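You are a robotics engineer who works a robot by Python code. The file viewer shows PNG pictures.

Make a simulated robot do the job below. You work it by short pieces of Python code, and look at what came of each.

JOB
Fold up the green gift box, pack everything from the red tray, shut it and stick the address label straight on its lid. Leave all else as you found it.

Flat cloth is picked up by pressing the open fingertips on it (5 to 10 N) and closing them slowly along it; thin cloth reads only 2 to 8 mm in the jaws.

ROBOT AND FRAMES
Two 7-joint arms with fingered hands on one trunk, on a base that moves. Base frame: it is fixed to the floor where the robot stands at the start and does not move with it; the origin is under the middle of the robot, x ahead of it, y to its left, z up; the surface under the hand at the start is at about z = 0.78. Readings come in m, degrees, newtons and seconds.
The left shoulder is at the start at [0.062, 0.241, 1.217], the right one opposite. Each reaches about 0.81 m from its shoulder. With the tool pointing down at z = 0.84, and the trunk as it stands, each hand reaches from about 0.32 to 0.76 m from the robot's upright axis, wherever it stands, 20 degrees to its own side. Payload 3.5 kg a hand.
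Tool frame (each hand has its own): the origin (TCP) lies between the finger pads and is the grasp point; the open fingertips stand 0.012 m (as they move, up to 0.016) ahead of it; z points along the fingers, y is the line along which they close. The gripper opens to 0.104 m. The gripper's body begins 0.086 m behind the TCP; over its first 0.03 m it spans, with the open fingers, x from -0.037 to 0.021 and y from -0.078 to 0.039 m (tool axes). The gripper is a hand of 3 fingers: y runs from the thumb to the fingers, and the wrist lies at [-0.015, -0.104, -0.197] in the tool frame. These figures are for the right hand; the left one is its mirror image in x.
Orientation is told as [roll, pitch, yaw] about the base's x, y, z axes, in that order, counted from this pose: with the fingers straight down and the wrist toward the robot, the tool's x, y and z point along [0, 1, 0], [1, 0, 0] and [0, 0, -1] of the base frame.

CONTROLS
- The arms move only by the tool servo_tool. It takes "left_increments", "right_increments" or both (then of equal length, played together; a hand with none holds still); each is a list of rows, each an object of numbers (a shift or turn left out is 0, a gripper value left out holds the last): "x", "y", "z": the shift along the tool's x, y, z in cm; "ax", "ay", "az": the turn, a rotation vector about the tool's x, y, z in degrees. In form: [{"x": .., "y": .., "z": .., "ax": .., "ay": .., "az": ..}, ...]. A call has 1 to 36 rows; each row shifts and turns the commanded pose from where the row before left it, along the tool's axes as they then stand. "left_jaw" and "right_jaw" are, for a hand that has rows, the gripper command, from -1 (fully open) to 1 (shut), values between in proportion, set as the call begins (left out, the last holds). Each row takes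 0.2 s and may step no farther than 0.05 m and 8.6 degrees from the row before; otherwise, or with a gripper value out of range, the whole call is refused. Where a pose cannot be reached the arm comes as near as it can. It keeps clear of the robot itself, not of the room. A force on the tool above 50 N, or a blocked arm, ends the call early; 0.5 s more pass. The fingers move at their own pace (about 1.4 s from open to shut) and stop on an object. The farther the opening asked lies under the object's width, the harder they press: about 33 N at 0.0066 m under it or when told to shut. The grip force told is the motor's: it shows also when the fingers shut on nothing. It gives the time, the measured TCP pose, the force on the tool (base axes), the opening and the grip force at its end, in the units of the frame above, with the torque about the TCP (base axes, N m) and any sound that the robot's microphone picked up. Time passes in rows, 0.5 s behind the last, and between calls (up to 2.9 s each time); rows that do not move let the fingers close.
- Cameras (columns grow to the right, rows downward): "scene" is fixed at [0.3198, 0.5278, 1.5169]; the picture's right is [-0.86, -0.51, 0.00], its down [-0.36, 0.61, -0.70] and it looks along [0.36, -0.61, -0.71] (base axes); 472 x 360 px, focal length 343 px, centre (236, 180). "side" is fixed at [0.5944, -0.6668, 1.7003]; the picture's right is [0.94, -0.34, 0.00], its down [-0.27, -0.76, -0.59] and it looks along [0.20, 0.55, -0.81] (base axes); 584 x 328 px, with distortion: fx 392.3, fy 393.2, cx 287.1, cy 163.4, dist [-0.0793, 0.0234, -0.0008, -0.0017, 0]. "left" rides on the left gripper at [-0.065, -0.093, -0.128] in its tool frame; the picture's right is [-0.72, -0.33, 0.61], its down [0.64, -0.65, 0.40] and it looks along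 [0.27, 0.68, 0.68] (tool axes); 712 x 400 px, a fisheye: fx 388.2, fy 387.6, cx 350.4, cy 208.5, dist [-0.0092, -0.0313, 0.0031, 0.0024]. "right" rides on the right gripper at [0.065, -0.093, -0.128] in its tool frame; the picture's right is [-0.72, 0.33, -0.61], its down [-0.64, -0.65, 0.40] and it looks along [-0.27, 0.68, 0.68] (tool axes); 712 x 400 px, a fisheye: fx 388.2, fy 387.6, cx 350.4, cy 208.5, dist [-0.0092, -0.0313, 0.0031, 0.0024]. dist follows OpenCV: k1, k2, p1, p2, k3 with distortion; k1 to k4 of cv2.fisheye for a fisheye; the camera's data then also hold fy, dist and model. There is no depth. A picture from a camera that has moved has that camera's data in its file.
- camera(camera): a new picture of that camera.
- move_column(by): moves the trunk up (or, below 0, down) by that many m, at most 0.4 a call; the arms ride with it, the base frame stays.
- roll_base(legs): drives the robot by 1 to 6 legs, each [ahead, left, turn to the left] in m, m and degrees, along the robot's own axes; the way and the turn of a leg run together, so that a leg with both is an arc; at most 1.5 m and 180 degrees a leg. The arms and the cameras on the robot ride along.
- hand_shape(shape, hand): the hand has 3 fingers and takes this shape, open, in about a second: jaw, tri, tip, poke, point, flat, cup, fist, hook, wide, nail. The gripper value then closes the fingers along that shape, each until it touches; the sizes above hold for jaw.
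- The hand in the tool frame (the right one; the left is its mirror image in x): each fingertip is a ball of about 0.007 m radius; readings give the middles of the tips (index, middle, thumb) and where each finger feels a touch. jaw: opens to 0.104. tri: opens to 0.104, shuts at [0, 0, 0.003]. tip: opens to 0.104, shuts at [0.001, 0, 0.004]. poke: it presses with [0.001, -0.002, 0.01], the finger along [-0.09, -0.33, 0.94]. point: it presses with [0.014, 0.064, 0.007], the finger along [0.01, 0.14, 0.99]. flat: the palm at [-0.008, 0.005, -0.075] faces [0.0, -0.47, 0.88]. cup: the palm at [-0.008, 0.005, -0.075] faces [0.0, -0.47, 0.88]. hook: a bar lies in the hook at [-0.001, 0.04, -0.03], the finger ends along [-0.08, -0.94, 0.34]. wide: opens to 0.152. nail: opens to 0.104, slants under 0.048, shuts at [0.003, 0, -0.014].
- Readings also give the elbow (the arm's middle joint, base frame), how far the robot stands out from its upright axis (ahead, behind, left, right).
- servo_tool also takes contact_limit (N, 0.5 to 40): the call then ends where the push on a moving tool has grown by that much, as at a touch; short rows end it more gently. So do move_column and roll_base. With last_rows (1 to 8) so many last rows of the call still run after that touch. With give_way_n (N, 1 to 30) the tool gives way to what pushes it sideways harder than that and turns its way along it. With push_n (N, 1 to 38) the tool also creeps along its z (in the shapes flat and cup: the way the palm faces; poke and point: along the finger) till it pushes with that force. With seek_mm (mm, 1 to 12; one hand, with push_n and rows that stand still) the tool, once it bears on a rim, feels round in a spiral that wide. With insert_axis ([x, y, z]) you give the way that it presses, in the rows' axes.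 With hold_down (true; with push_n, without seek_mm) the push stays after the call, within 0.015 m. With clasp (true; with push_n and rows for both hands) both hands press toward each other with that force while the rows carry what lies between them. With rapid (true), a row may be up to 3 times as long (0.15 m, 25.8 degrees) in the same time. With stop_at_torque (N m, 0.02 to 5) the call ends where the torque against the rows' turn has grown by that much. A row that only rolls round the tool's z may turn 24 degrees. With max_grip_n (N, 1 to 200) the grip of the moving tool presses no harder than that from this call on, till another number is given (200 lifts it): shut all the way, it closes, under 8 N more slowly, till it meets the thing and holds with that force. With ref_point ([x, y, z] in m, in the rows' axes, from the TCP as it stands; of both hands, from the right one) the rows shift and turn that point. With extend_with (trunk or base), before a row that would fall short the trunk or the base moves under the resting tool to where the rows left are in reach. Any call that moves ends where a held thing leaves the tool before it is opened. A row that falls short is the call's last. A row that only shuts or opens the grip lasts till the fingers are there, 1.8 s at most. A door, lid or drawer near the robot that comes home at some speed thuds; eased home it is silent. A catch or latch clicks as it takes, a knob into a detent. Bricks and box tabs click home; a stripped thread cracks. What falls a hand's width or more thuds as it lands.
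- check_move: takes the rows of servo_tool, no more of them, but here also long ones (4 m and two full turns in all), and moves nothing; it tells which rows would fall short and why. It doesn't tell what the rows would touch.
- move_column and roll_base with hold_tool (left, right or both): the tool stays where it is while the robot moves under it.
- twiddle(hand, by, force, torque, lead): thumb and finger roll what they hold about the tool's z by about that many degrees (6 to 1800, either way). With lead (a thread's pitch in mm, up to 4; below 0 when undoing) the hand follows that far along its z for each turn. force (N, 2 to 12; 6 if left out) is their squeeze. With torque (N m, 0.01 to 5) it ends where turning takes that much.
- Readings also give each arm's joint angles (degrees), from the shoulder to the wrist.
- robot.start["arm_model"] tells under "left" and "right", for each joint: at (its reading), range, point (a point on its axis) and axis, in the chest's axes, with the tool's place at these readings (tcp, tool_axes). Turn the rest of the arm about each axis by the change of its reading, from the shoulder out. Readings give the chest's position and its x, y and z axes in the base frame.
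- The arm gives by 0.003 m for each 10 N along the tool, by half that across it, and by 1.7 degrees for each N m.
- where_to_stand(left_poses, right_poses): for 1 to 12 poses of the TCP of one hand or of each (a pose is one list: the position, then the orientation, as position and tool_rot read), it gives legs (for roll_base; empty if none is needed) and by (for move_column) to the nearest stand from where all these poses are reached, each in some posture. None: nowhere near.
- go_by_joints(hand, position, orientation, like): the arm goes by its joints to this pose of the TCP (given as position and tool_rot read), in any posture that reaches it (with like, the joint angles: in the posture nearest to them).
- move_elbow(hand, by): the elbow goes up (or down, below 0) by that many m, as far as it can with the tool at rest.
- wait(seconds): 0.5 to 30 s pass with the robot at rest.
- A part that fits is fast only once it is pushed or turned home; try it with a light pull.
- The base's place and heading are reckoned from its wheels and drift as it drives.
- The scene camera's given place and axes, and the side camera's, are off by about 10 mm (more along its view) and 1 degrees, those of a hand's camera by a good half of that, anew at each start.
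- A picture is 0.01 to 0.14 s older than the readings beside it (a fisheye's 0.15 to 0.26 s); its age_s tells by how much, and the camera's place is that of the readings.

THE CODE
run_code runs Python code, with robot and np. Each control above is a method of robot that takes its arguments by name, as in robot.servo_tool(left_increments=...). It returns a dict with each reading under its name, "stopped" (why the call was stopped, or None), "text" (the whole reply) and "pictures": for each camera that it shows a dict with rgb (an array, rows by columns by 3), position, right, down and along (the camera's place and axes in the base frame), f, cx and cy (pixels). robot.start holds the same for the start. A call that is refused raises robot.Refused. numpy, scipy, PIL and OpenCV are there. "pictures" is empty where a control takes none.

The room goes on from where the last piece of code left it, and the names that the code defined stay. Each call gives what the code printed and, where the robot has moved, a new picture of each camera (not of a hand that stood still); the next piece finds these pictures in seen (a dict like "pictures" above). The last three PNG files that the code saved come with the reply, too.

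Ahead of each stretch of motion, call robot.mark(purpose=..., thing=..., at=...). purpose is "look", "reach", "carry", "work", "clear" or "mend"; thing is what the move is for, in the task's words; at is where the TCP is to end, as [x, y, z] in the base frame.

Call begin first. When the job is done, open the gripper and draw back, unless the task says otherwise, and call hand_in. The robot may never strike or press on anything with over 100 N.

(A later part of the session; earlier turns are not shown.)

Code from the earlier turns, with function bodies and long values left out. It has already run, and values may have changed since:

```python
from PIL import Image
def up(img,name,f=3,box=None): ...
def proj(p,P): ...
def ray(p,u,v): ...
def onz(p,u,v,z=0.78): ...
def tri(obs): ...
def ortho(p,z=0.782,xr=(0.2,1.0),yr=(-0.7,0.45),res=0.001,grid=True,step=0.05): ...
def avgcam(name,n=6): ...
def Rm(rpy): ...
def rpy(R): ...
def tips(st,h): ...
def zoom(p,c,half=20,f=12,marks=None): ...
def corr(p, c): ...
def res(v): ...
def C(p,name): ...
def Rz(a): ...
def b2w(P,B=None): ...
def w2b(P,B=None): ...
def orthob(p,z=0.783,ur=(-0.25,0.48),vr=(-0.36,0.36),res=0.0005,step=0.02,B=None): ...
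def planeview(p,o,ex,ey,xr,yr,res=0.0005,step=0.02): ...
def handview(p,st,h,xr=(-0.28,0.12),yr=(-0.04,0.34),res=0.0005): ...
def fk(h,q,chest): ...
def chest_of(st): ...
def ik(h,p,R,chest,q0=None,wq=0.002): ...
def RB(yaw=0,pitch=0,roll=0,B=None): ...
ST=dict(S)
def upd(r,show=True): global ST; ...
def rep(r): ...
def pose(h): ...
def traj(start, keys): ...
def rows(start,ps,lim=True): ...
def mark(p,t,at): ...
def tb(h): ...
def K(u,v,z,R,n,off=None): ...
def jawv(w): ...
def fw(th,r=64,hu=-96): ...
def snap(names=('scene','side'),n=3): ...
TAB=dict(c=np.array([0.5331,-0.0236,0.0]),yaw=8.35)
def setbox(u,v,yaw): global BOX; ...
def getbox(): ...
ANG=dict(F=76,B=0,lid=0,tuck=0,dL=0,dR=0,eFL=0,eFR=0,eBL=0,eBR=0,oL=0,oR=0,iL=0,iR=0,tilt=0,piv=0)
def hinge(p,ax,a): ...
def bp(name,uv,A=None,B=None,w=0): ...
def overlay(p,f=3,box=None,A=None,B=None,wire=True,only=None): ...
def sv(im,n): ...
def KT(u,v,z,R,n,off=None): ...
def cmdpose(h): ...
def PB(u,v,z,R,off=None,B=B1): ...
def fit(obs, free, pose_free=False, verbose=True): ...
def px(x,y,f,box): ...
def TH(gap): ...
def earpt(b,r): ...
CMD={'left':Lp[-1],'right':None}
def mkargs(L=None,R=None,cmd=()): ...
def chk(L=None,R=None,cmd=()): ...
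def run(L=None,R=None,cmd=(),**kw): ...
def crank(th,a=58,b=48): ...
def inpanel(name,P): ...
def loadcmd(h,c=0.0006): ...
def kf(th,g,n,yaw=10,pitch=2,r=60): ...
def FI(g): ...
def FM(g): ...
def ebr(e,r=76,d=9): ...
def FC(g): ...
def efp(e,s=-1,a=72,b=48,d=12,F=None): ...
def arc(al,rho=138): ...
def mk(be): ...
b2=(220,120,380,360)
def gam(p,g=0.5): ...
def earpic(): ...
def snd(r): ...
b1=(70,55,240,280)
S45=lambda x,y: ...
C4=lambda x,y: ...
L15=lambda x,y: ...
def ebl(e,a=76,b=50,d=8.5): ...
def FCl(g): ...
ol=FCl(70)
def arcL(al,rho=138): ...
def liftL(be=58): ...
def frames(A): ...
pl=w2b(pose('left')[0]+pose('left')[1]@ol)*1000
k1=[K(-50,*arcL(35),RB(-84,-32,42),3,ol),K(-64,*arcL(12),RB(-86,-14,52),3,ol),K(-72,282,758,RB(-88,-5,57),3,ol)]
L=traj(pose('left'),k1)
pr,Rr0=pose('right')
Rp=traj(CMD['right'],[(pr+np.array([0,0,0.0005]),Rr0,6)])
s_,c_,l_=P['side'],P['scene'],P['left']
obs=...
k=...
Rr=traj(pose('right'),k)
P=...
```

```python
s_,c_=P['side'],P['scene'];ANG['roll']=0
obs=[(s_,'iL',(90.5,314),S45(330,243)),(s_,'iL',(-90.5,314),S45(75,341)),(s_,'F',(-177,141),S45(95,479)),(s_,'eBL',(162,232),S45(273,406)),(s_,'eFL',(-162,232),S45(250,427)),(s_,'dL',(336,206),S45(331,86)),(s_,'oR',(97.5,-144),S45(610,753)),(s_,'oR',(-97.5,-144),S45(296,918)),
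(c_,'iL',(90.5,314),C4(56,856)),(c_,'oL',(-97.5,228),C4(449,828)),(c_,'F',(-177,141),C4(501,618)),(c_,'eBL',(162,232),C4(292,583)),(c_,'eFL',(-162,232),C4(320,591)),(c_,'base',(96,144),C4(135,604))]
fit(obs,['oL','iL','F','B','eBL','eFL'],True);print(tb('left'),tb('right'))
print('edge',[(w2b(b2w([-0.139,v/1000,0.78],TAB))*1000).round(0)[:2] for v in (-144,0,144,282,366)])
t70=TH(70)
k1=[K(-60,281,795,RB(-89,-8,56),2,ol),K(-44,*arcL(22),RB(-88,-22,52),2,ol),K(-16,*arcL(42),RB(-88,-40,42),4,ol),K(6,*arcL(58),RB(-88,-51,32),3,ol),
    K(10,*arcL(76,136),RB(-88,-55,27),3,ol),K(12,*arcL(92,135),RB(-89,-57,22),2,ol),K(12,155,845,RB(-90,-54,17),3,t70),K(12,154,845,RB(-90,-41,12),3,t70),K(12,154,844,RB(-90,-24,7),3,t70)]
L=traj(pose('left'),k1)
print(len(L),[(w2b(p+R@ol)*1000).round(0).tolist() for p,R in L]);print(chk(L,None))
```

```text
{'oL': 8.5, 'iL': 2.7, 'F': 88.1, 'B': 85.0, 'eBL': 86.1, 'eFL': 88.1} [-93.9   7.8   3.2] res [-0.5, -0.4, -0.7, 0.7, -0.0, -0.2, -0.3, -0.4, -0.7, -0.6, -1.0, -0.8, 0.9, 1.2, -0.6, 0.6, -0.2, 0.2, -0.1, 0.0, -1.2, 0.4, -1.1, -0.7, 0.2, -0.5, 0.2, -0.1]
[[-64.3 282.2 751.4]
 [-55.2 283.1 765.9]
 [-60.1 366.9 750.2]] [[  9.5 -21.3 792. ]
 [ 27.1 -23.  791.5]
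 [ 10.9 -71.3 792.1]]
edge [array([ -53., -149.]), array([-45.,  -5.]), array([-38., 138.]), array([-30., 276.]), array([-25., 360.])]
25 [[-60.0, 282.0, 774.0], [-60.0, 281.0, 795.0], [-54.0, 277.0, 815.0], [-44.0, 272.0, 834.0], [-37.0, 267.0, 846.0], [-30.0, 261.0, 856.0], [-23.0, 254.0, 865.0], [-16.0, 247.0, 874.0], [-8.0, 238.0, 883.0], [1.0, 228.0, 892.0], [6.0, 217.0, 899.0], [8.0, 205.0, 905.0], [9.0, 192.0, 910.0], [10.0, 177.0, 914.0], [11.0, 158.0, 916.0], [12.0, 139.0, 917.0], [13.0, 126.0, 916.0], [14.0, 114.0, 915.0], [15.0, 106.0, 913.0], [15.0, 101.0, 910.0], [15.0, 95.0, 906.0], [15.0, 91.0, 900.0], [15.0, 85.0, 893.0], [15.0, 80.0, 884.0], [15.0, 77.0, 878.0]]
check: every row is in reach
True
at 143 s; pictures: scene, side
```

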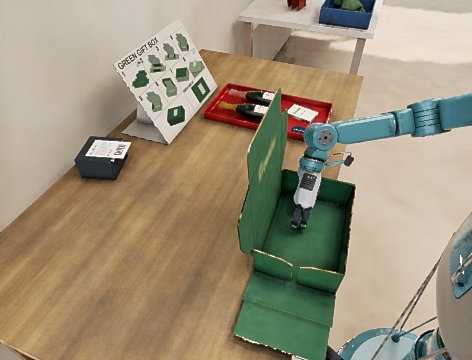

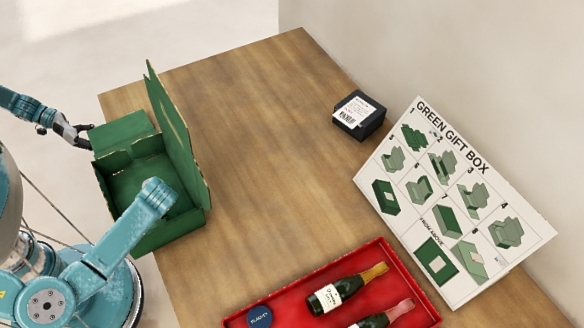

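```python
mark('work','left side wall of the green gift box',L[-1][0])
r=run(L,None);snd(r);print(tb('left'))
P=snap(('scene','side','left','right'));ANG.update(oL=89,iL=88,eBL=90,eFL=90)
sv(overlay(P['side'],4.5,b1),'a');sv(overlay(gam(P['right'],0.7),1.5),'b');sv(overlay(gam(P['left'],0.7),1.5),'c')
```

```text
t 143.9 stopped stopped in row 2 (right hand): the held thing left the tool; the commanded pose is now the measured one
  left box [-63.2 324.  762. ] rot [ 57.   -5.1 -90.3] F [ 0.2 -0.5 -1. ] T [0.06, -0.01, -0.01] w 0.0688 0.0 q [-36, 46, -12, 112, 4, 10, -45]
  right box [ 14.1 -40.4 795.3] rot [-0.1 -0.9 84.5] F [-0.2  0.6  6.7] T [-0.02, 0.05, -0.03] w 0.0351 0.2 q [50, 24, -58, 78, 80, -67, -61]
   left_touch : [None, [0.0188, 0.0579, -0.0472], None]
   right_touch : [[0.0103, 0.0264, 0.0125], [-0.0069, 0.0267, 0.0126], [0.0054, -0.0284, 0.012]]
   left joints allow a turn about the tool's z of : [190.0, -120.0]
   stopped in row 2 (right hand) : the held thing left the tool; the commanded pose is now the measured one
other: ['stopped in row 2 (right hand): the held thing left the tool; the commanded pose is now the measured one']
[[-63.7 281.7 758.5]
 [-54.5 282.7 773. ]
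 [-59.9 366.4 756.9]]
at 144 s; pictures: scene, right, left, side, a.png, b.png, c.png
```

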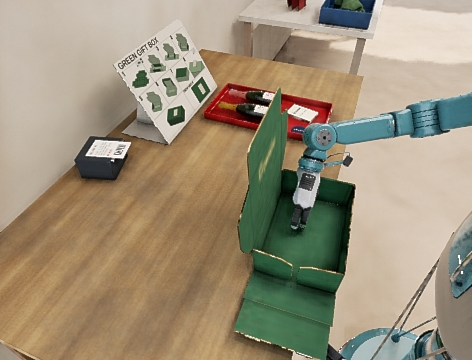

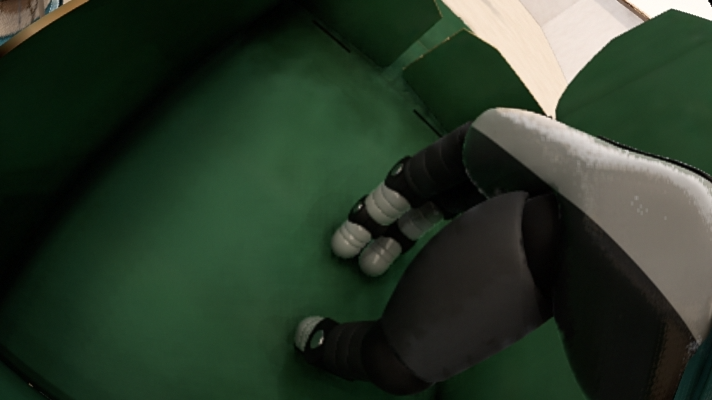

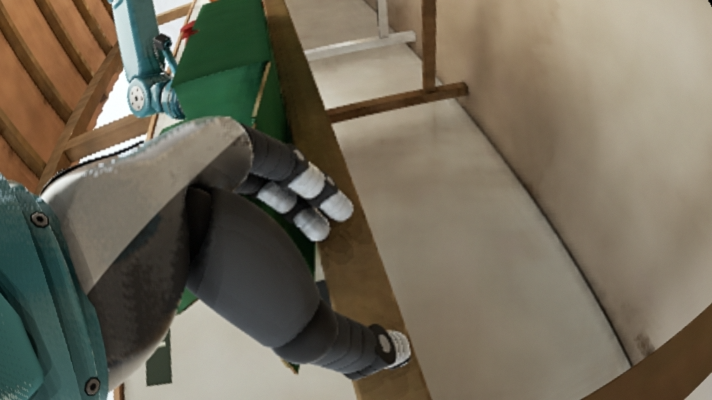

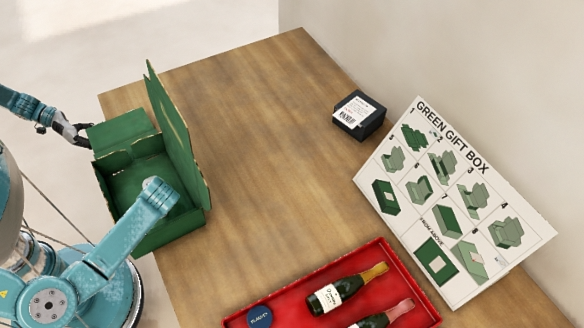

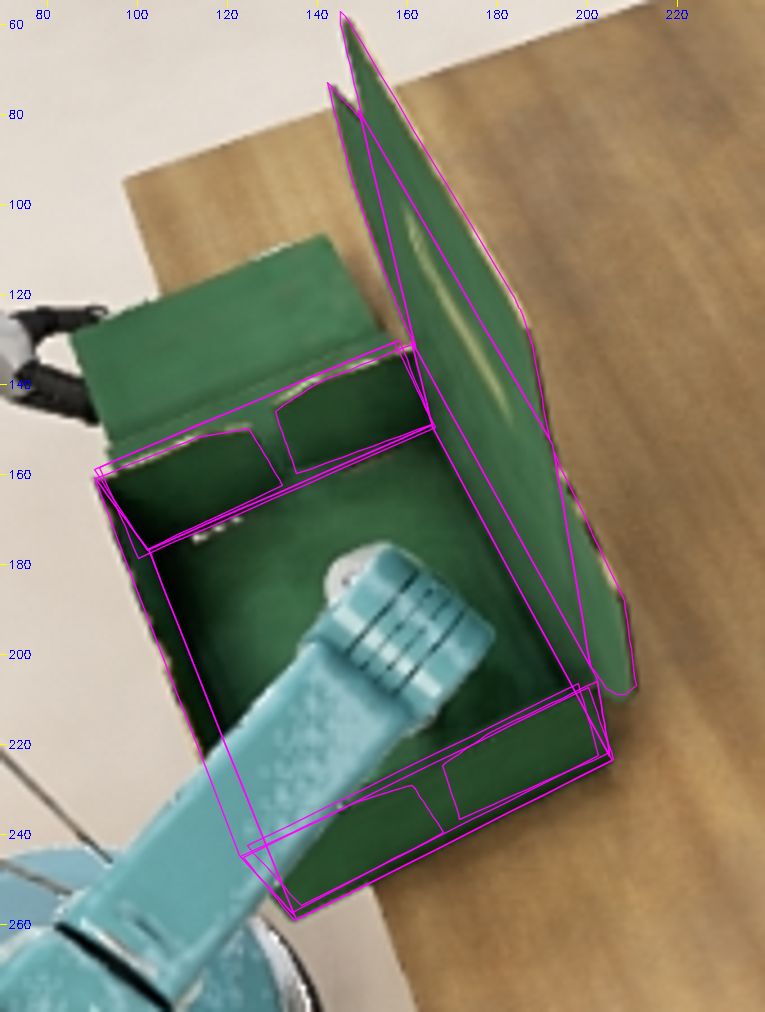

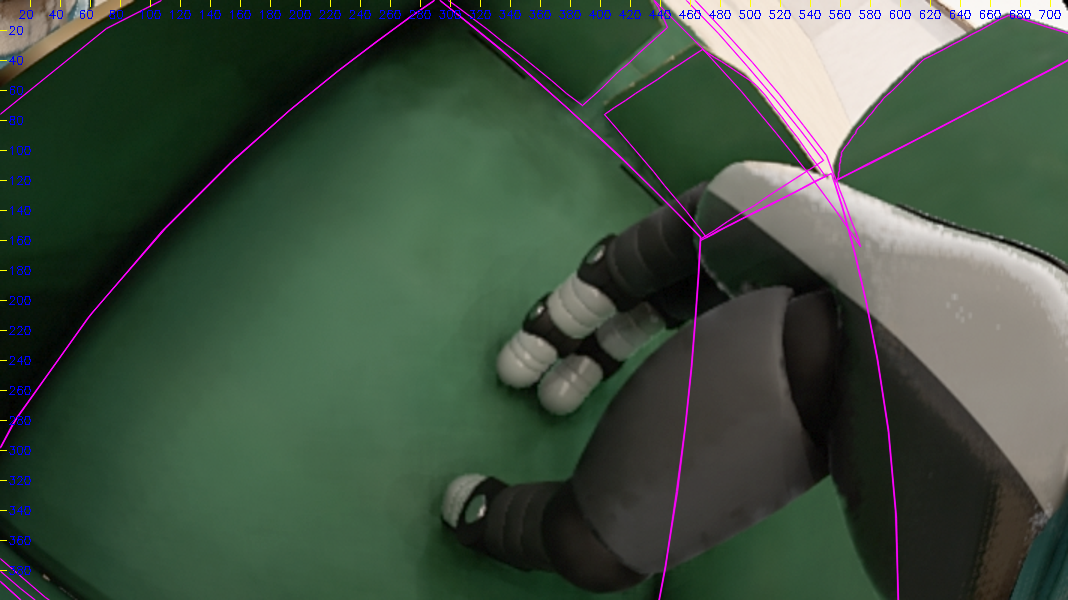

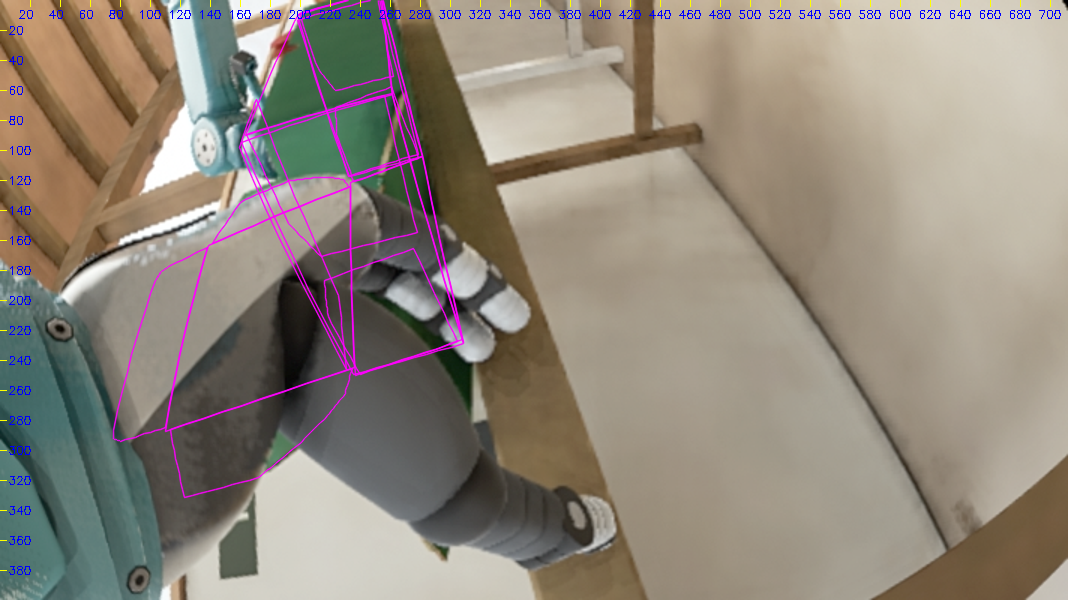

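```python
pr,Rr0=pose('right');Rp=[(pr-np.array([0,0,0.003]),Rr0)]
L=traj(pose('left'),k1)
mark('work','left side wall of the green gift box',L[-1][0])
r=run(L,Rp);snd(r);print(tb('left'))
P=snap(('scene','side','left','right'))
sv(overlay(P['side'],4.5,b1),'a');sv(overlay(gam(P['right'],0.7),1.5),'b');sv(overlay(gam(P['left'],0.7),1.5),'c')
```

```text
t 149.4 stopped None
  left box [ 12.2 117.4 865.3] rot [  7.  -24.6 -89.5] F [-0.1  0.1  1.9] T [-0.1, -0.01, -0.02] w 0.0687 0.1 q [80, 52, -112, 108, -16, 7, 72]
  right box [ 13.8 -40.  795.1] rot [-0.1 -0.3 84.4] F [-2.4  0.8 12.8] T [-0.39, 0.05, -0.05] w 0.0371 0.0 q [50, 24, -58, 78, 79, -67, -61]
   left_touch : [[-0.0087, 0.0433, 0.0103], None, None]
   right_touch : [None, None, [0.0039, -0.0286, 0.0114]]
   left joints allow a turn about the tool's z of : [260.0, -170.0]
   right joints allow a turn about the tool's z of : [150.0, -80.0]
other: []
[[  6.8  77.5 878.7]
 [ 23.9  78.4 880.8]
 [ 12.9 154.9 844.6]]
at 149 s; pictures: scene, left, side, a.png, b.png, c.png
```

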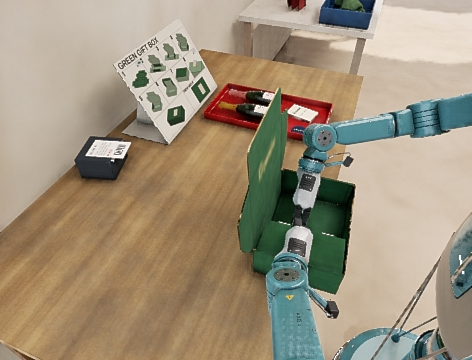

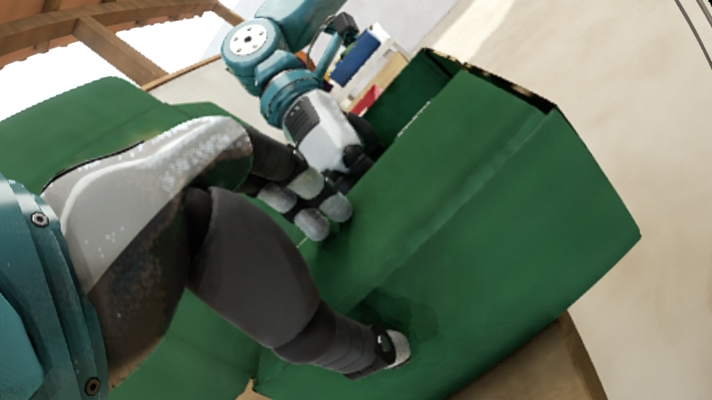

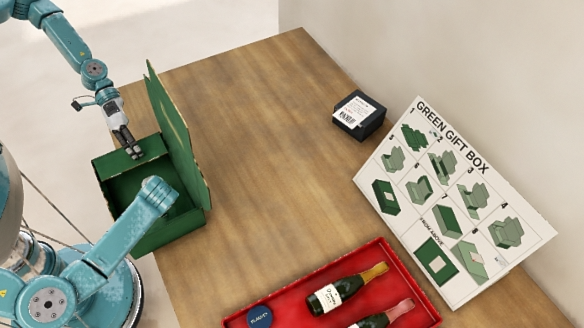

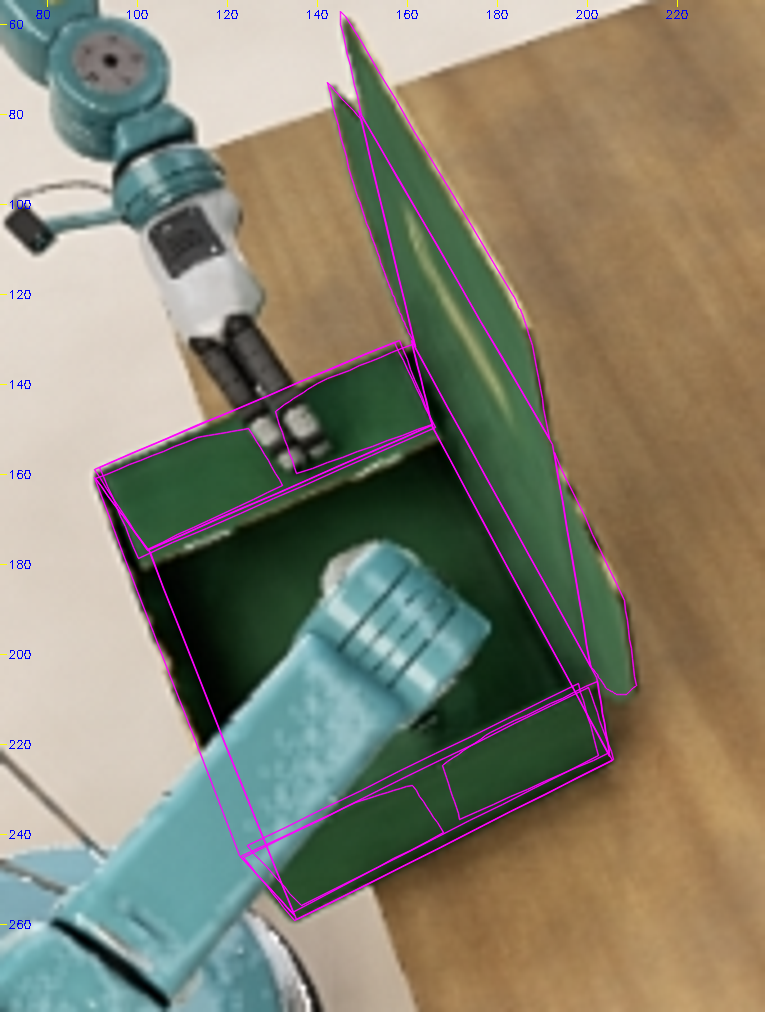

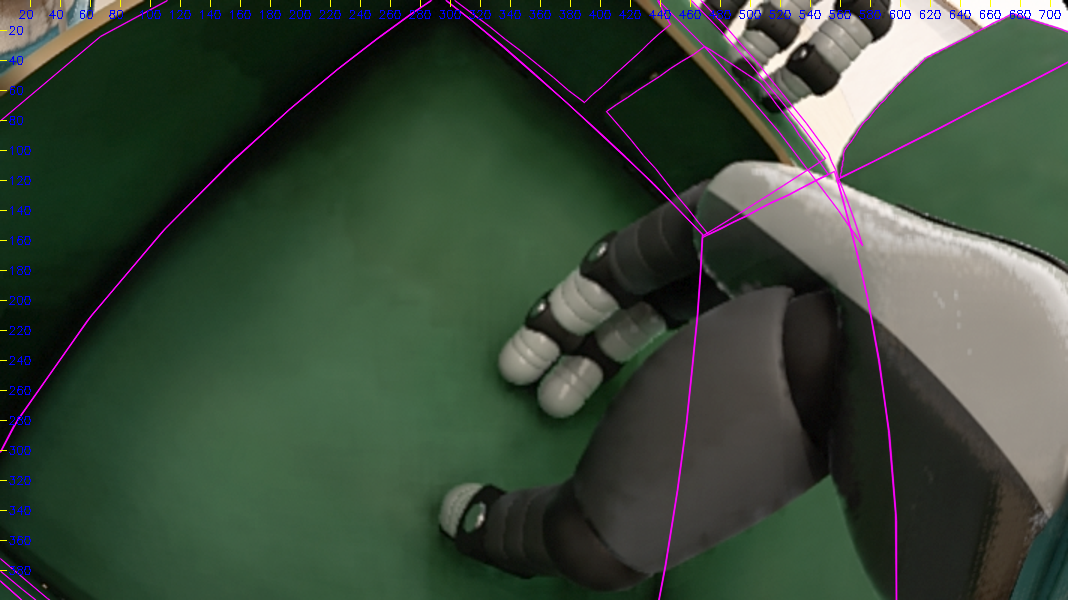

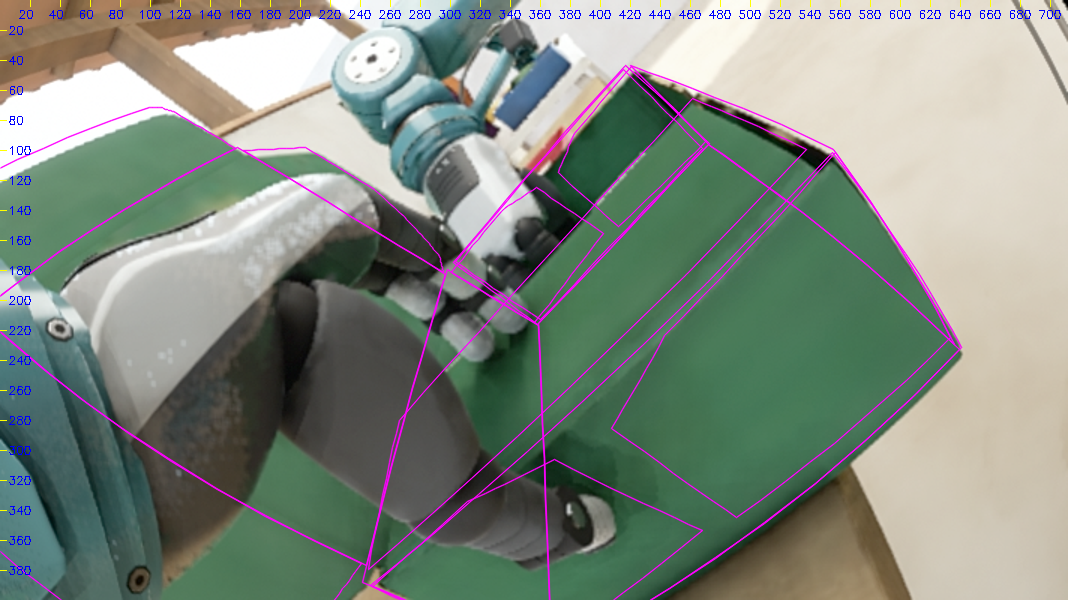

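```python
sv(overlay(gam(P['right'],0.35),3,(280,0,600,200),wire=False),'c')
La=traj(pose('left'),[K(12,154,840,RB(-90,-6,3),4,t70)])
Lb=traj(La[-1],[K(11,126,838,RB(-90,-3,2),2),K(10,140,831,RB(-90,-2,0),3),K(10,142,825,RB(-90,-2,0),5),K(10,147,811,RB(-90,-4,0),10)])
print([(w2b(p)*1000).round(0).tolist() for p,R in La+Lb])
if chk(La+Lb,None):
    mark('work','left inner wall of the green gift box',Lb[-1][0])
    r=run(La,None);print(tb('left'))
    if r['stopped'] is None and abs(ST['left_contact_force'][2])<4.5:
        r=run(Lb,None,cmd=['left'],left_jaw=1,max_grip_n=200);snd(r)
    print(tb('left'))
    P=snap(('scene','side','right','left'));ANG.update(iL=170)
    sv(overlay(gam(P['side'],0.6),4.5,b1),'a');sv(overlay(gam(P['right'],0.5),3,(280,0,600,200),wire=False),'b')
```

```text
[[12.0, 116.0, 862.0], [12.0, 115.0, 856.0], [12.0, 113.0, 851.0], [12.0, 113.0, 847.0], [11.0, 119.0, 843.0], [11.0, 126.0, 838.0], [11.0, 132.0, 835.0], [10.0, 137.0, 833.0], [10.0, 140.0, 831.0], [10.0, 141.0, 830.0], [10.0, 141.0, 828.0], [10.0, 141.0, 827.0], [10.0, 142.0, 826.0], [10.0, 142.0, 825.0], [10.0, 142.0, 824.0], [10.0, 143.0, 822.0], [10.0, 144.0, 820.0], [10.0, 144.0, 819.0], [10.0, 145.0, 817.0], [10.0, 145.0, 815.0], [10.0, 146.0, 814.0], [10.0, 146.0, 813.0], [10.0, 147.0, 812.0], [10.0, 147.0, 811.0]]
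check: every row is in reach
t 150.7 stopped None
  left box [ 13.9 113.3 846.3] rot [  3.1  -6.  -90.1] F [0.3 0.1 2.2] T [-0.09, -0.04, 0.01] w 0.0691 0.1 q [106, 31, -141, 106, -7, 1, 86]
  right box [ 13.7 -40.  795.1] rot [-0.2 -0.2 84.4] F [-3.1  0.4 12.7] T [-0.38, 0.05, -0.06] w 0.0373 0.0 q [50, 24, -58, 78, 79, -67, -60]
   left_touch : [[-0.0061, 0.0388, 0.0089], [0.0067, 0.0432, 0.0121], None]
   right_touch : [None, None, [0.0042, -0.0289, 0.012]]
   left joints allow a turn about the tool's z of : [290.0, -170.0]
[[  7.8  71.3 846.7]
 [ 24.7  70.8 847.3]
 [ 14.8 155.6 838.6]]
t 155.2 stopped None
  left box [ 11.1 144.  813.6] rot [ -0.3  -3.9 -90.2] F [ 0.  -7.9  5.8] T [-0.18, 0.0, 0.03] w 0.0348 16.3 q [101, 33, -142, 101, -7, 6, 83]
  right box [ 13.8 -40.3 795.2] rot [-0.3 -0.4 84.4] F [-2.1  0.6 13.2] T [-0.34, 0.03, -0.04] w 0.0361 0.0 q [50, 24, -58, 78, 80, -67, -61]
   left_touch : [[-0.006, 0.0259, 0.0039], [0.0109, 0.0259, 0.004], [-0.0012, 0.0001, 0.0004]]
   right_touch : [None, None, [0.0035, -0.0293, 0.0119]]
   left joints allow a turn about the tool's z of : [280.0, -170.0]
other: []
[[  5.  114.1 812.5]
 [ 22.8 112.5 812.6]
 [ 10.8 149.8 815. ]]
at 155 s; pictures: scene, left, side, c.png, a.png, b.png
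```

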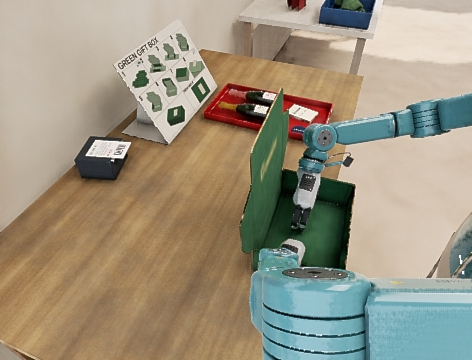

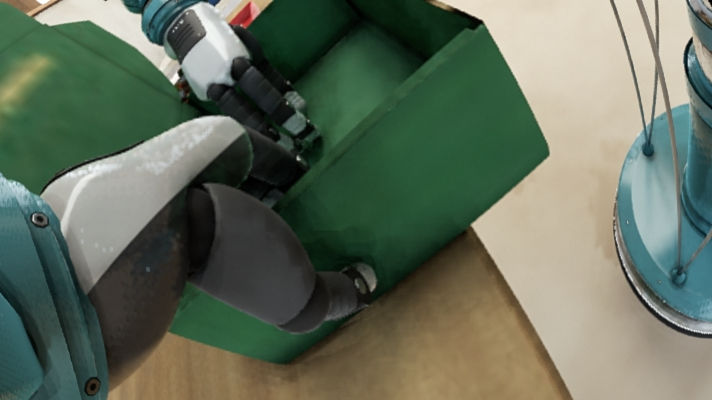

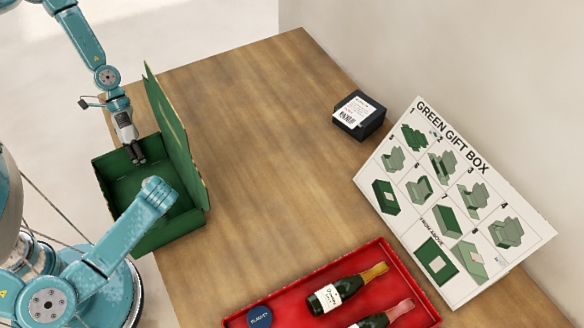

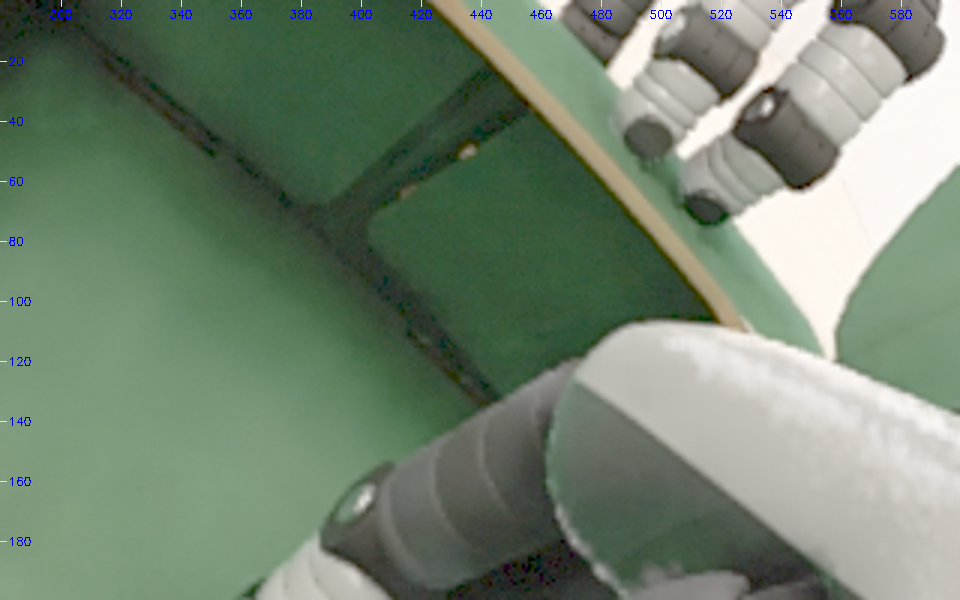

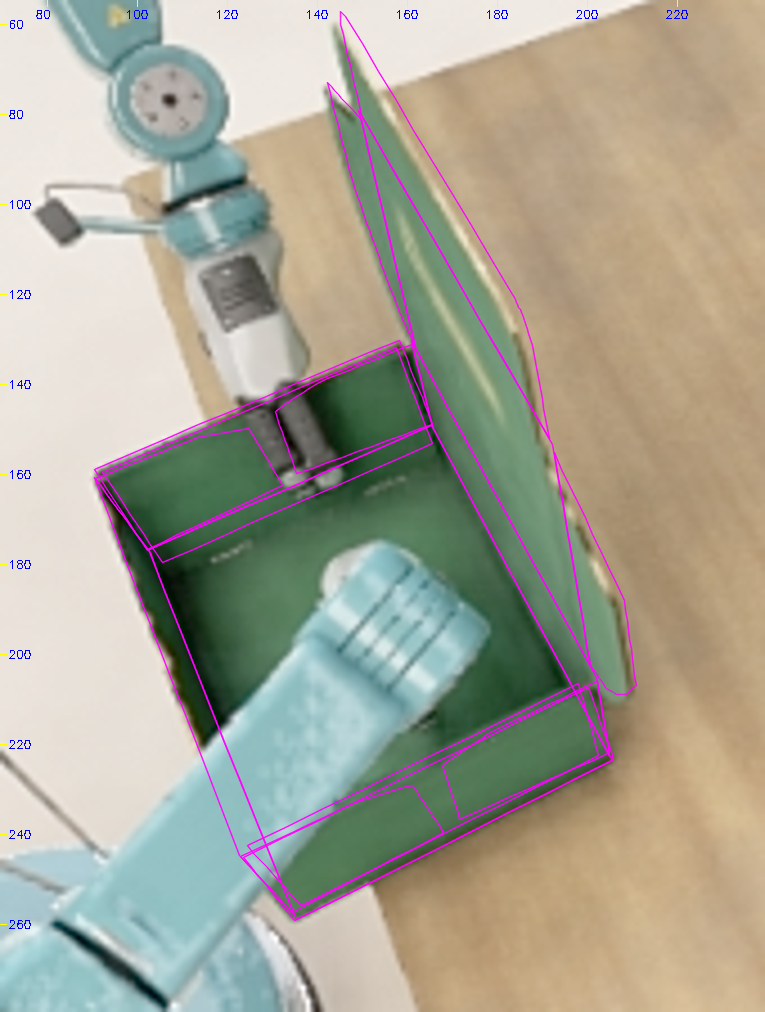

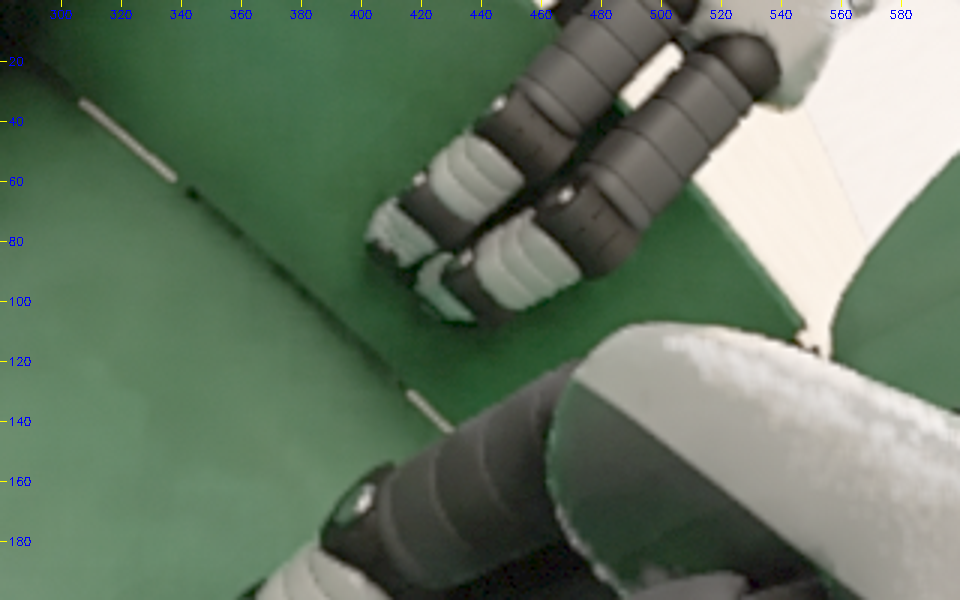

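```python
r=upd(robot.wait(seconds=1.0));snd(r);print(tb('left'),ST['left_elbow'])
```

```text
t 156.2 stopped None
  left box [ 11.2 143.9 813.9] rot [ -0.3  -4.1 -90.2] F [-0.2 -7.8  6.4] T [-0.24, 0.0, 0.01] w 0.0328 24.4 q [101, 33, -142, 101, -7, 6, 83]
  right box [ 13.9 -40.1 795.2] rot [-0.2 -0.4 84.5] F [-2.4  1.7 11.8] T [-0.33, 0.02, -0.03] w 0.0366 0.2 q [50, 24, -58, 78, 79, -67, -61]
   left_mean force : [1.12, -7.27, 6.27]
   left_touch : [[-0.0053, 0.0249, 0.0052], [0.0112, 0.0251, 0.0051], [-0.0002, -0.0005, -0.0001]]
   right_mean force : [-1.95, 0.48, 12.87]
   right_touch : [None, None, [0.0046, -0.0284, 0.012]]
other: []
[[  4.8 114.7 812.1]
 [ 21.9 114.1 813.1]
 [ 10.6 148.5 814.6]] [0.3244, 0.3928, 1.2146]
at 156 s; pictures: scene, side
```

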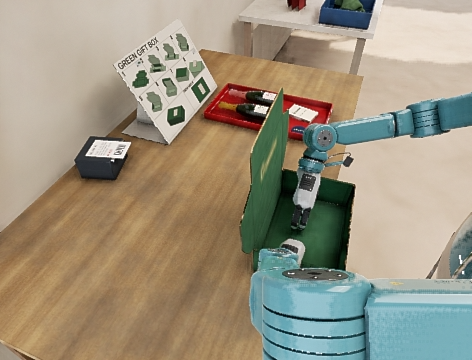

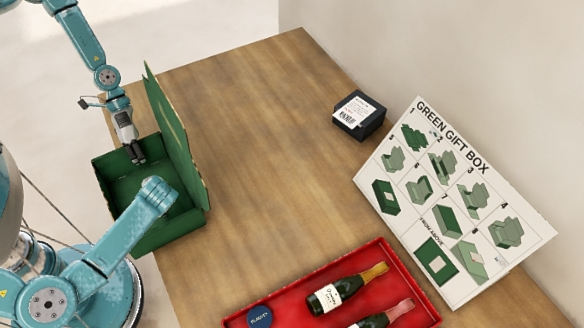

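```python
L=[CMD['left']]*3+traj(CMD['left'],[K(10,148,816,RB(-90,-11,0),4)]);L+=[L[-1]]*2
if chk(L,None,cmd=['left']):
    mark('work','left inner wall of the green gift box',L[-1][0])
    r=run(L,None,cmd=['left']);snd(r);print(tb('left'))
    P=snap(('side','right'))
    sv(overlay(gam(P['right'],0.5),3,(280,0,600,200),wire=False),'b')
```

```text
check: every row is in reach
t 158.5 stopped None
  left box [ 10.5 147.7 813.5] rot [ -0.1 -10.7 -90.3] F [ 0.8  1.5 -4.3] T [0.02, 0.01, -0.04] w 0.0175 33.5 q [94, 41, -133, 100, -10, 10, 77]
  right box [ 14.3 -40.  795.6] rot [-0.2 -0.5 84.3] F [-1.6  1.  14.6] T [-0.27, 0.03, -0.04] w 0.037 0.0 q [50, 24, -58, 78, 80, -67, -61]
   left_mean force : [0.02, -0.14, -4.69]
   left_touch : [[-0.0033, 0.0142, 0.0027], [0.0107, 0.0147, 0.0018], [-0.001, 0.0058, -0.0008]]
   right_mean force : [-1.64, 0.63, 13.44]
   right_touch : [[0.0104, 0.0255, 0.0117], None, [0.0041, -0.0297, 0.0123]]
   left joints allow a turn about the tool's z of : [270.0, -180.0]
other: []
[[  6.3 129.5 814.5]
 [ 21.4 128.4 813.5]
 [  8.7 147.  815.6]]
at 158 s; pictures: scene, left, side, b.png
```

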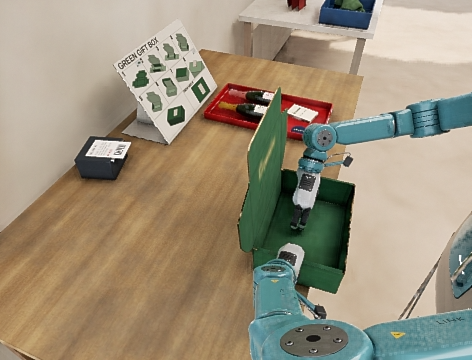

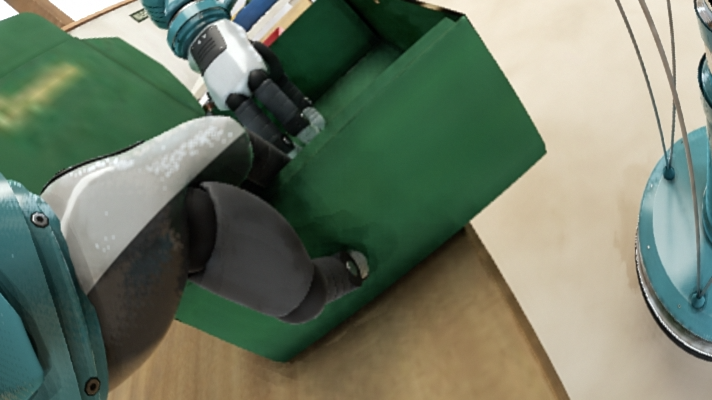

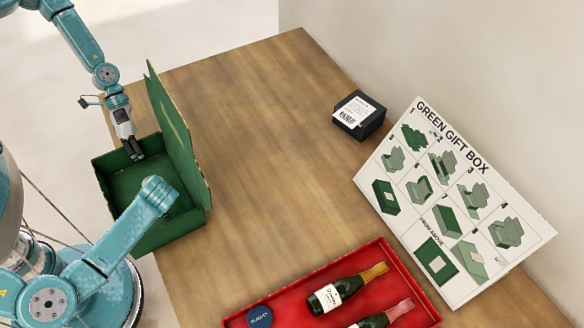

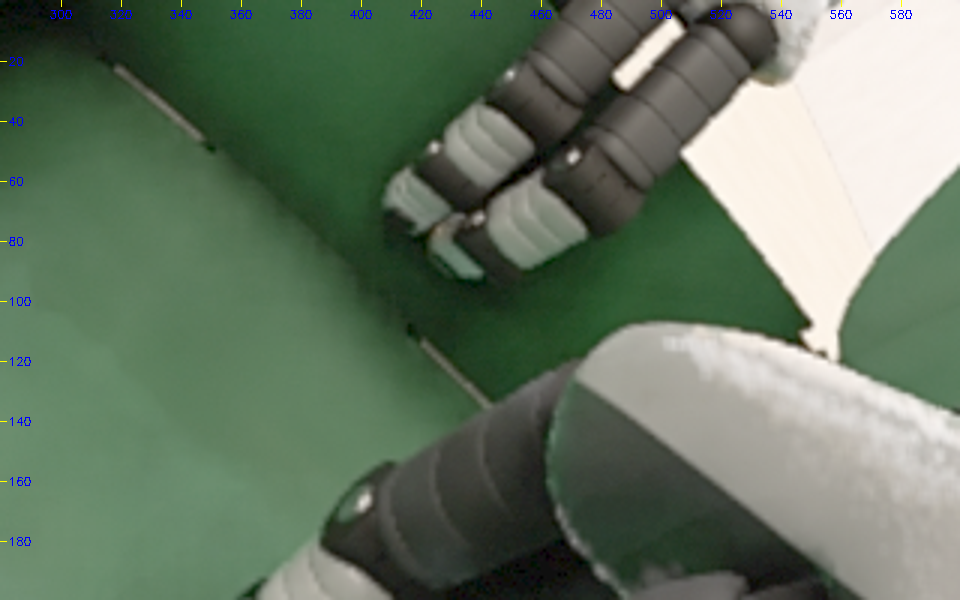

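```python
pc=np.array([0,0.0102,0.001]);p,R=pose('left');c0=w2b(p+R@pc)*1000;print(c0)
L=traj(CMD['left'],[K(c0[0],c0[1],c0[2]-6,RB(-90,4,0),5,pc)]);L+=[L[-1]]*2
if chk(L,None,cmd=['left']):
    mark('work','left inner wall of the green gift box',L[-1][0])
    r=run(L,None,cmd=['left']);snd(r);print(tb('left'))
    P=snap(('side','right','scene','left'))
    sv(overlay(gam(P['right'],0.5),3,(280,0,600,200),wire=False),'b')
```

```text
[ 10.43985339 137.49143343 814.41118818]
check: every row is in reach
t 160.4 stopped None
  left box [ 12.8 146.5 812.9] rot [  0.1   3.5 -90.5] F [0.3 3.8 9.4] T [-0.19, -0.02, -0.02] w 0.0164 32.9 q [106, 27, -146, 102, -51, 6, 133]
  right box [ 13.6 -41.6 794.6] rot [-0.3 -0.6 84.3] F [-0.3 -0.8 13.7] T [-0.36, 0.04, -0.02] w 0.0352 0.0 q [50, 24, -58, 79, 80, -67, -61]
   left_mean force : [-1.58, 3.79, 10.52]
   left_touch : [[-0.0053, 0.0143, 0.0029], [0.0112, 0.0143, 0.0022], [-0.0012, 0.0038, -0.0004]]
   right_mean force : [-0.91, -0.59, 12.29]
   right_touch : [None, None, [0.0029, -0.0302, 0.0119]]
   left joints allow a turn about the tool's z of : [340.0, 0.0]
other: []
[[  7.7 128.7 808.6]
 [ 23.3 129.1 810.1]
 [ 11.9 146.7 812.8]]
at 160 s; pictures: scene, left, side, b.png
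```

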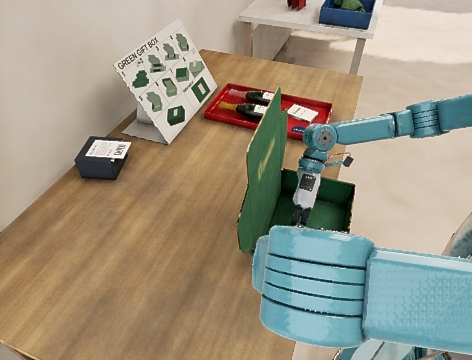

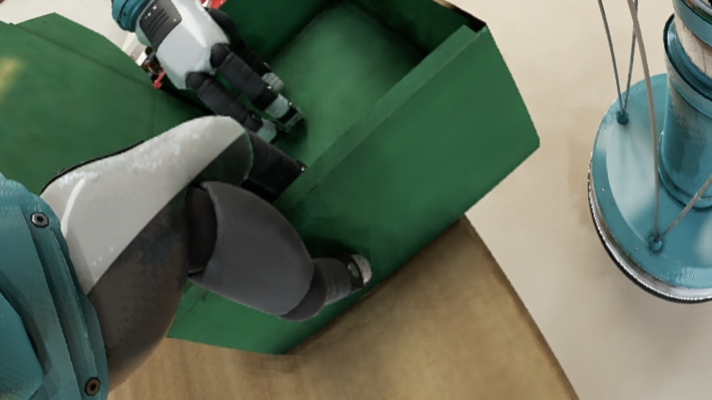

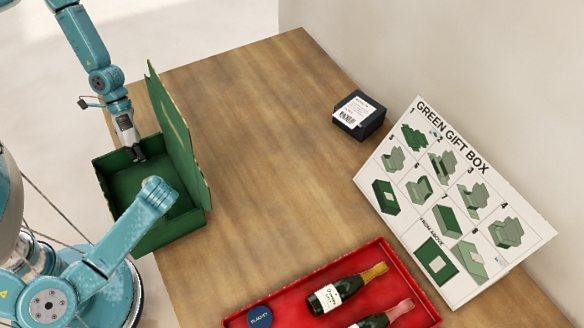

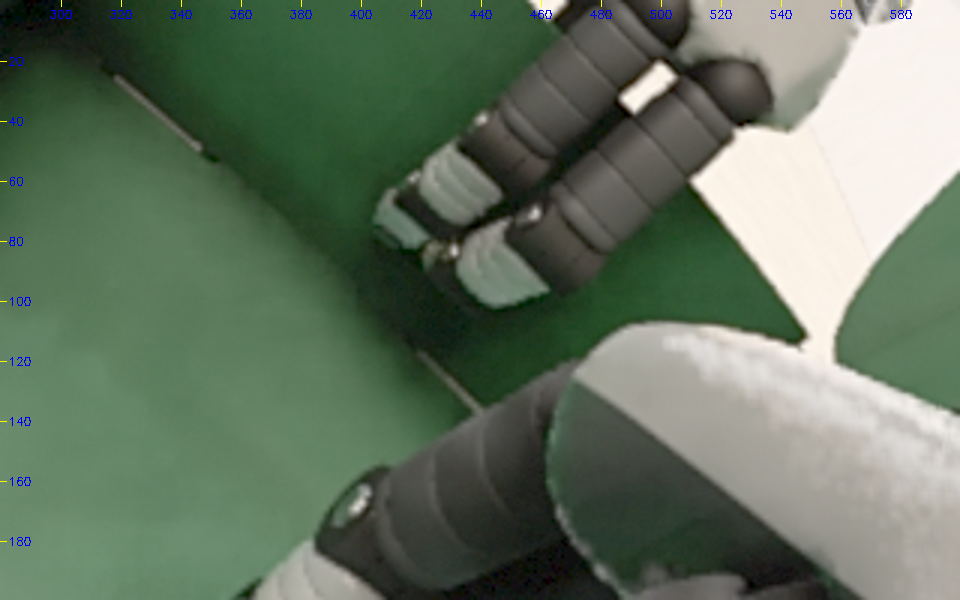

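```python
L=traj(CMD['left'],[K(c0[0],c0[1]+3,c0[2]-12,RB(-90,6,0),4,pc)]);L+=[L[-1]]*2
if chk(L,None,cmd=['left']):
    mark('work','left inner wall of the green gift box',L[-1][0])
    r=run(L,None,cmd=['left']);snd(r);print(tb('left'))
    P=snap(('side','right','scene','left'))
    sv(overlay(gam(P['right'],0.5),3,(280,0,600,200),wire=False),'b')
```

```text
check: every row is in reach
t 161.9 stopped None
  left box [ 13.3 146.5 812.6] rot [  0.2   5.4 -90.1] F [-1.2 -0.4 19.9] T [-0.31, -0.05, 0.0] w 0.0161 33.0 q [107, 25, -147, 102, -57, 6, 141]
  right box [ 13.8 -42.2 794.6] rot [-0.4 -0.5 84.3] F [ 0.9  0.  11.8] T [-0.3, 0.02, 0.0] w 0.0352 0.1 q [50, 24, -58, 79, 80, -67, -61]
   left_mean force : [-1.51, 0.1, 20.12]
   left_touch : [[-0.0064, 0.0137, 0.003], [0.0107, 0.0144, 0.0016], [-0.0007, 0.0041, -0.0003]]
   right_mean force : [1.22, -0.73, 10.96]
   right_touch : [[0.0099, 0.0265, 0.0122], None, [0.0025, -0.0292, 0.0116]]
   left joints allow a turn about the tool's z of : [340.0, 0.0]
other: []
[[  7.5 130.5 808.9]
 [ 23.9 129.2 809.2]
 [ 12.4 146.7 812.5]]
at 162 s; pictures: scene, side, b.png
```

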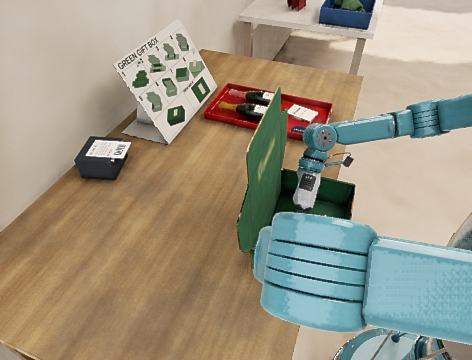

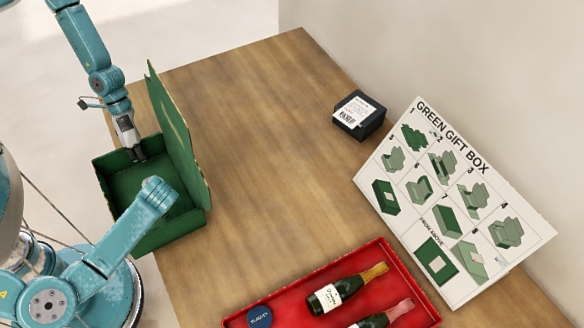

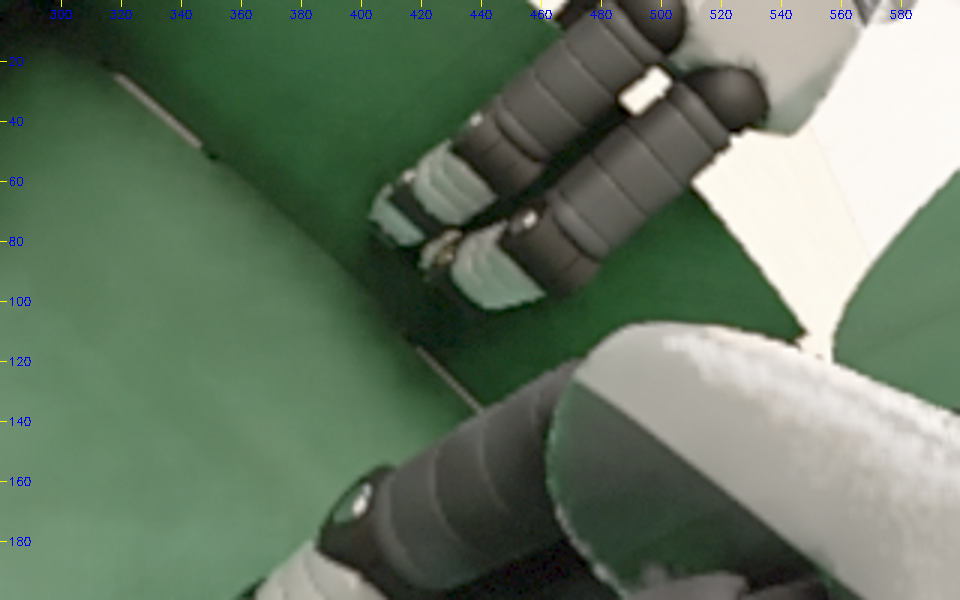

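```python
pr_=C(avgcam('right',8),'right');pl_=C(avgcam('left',6),'left')
def st(p,box,f,g=0.5):
    a=np.array(Image.fromarray(p['rgb']).crop(box).resize((int((box[2]-box[0])*f),int((box[3]-box[1])*f)),Image.BICUBIC)).astype(float)
    lo,hi=np.percentile(a,0.2),np.percentile(a,99.8);return (255*np.clip((a-lo)/(hi-lo),0,1)**g).astype(np.uint8)
sv(np.hstack([st(pr_,(300,5,365,65),9),st(pr_,(400,95,465,155),9)]),'a')
sv(st(pl_,(270,0,560,260),3.6,0.7),'b');sv(st(pr_,(0,300,140,400),6),'c')
```

```text
at 162 s; pictures: a.png, b.png, c.png
```

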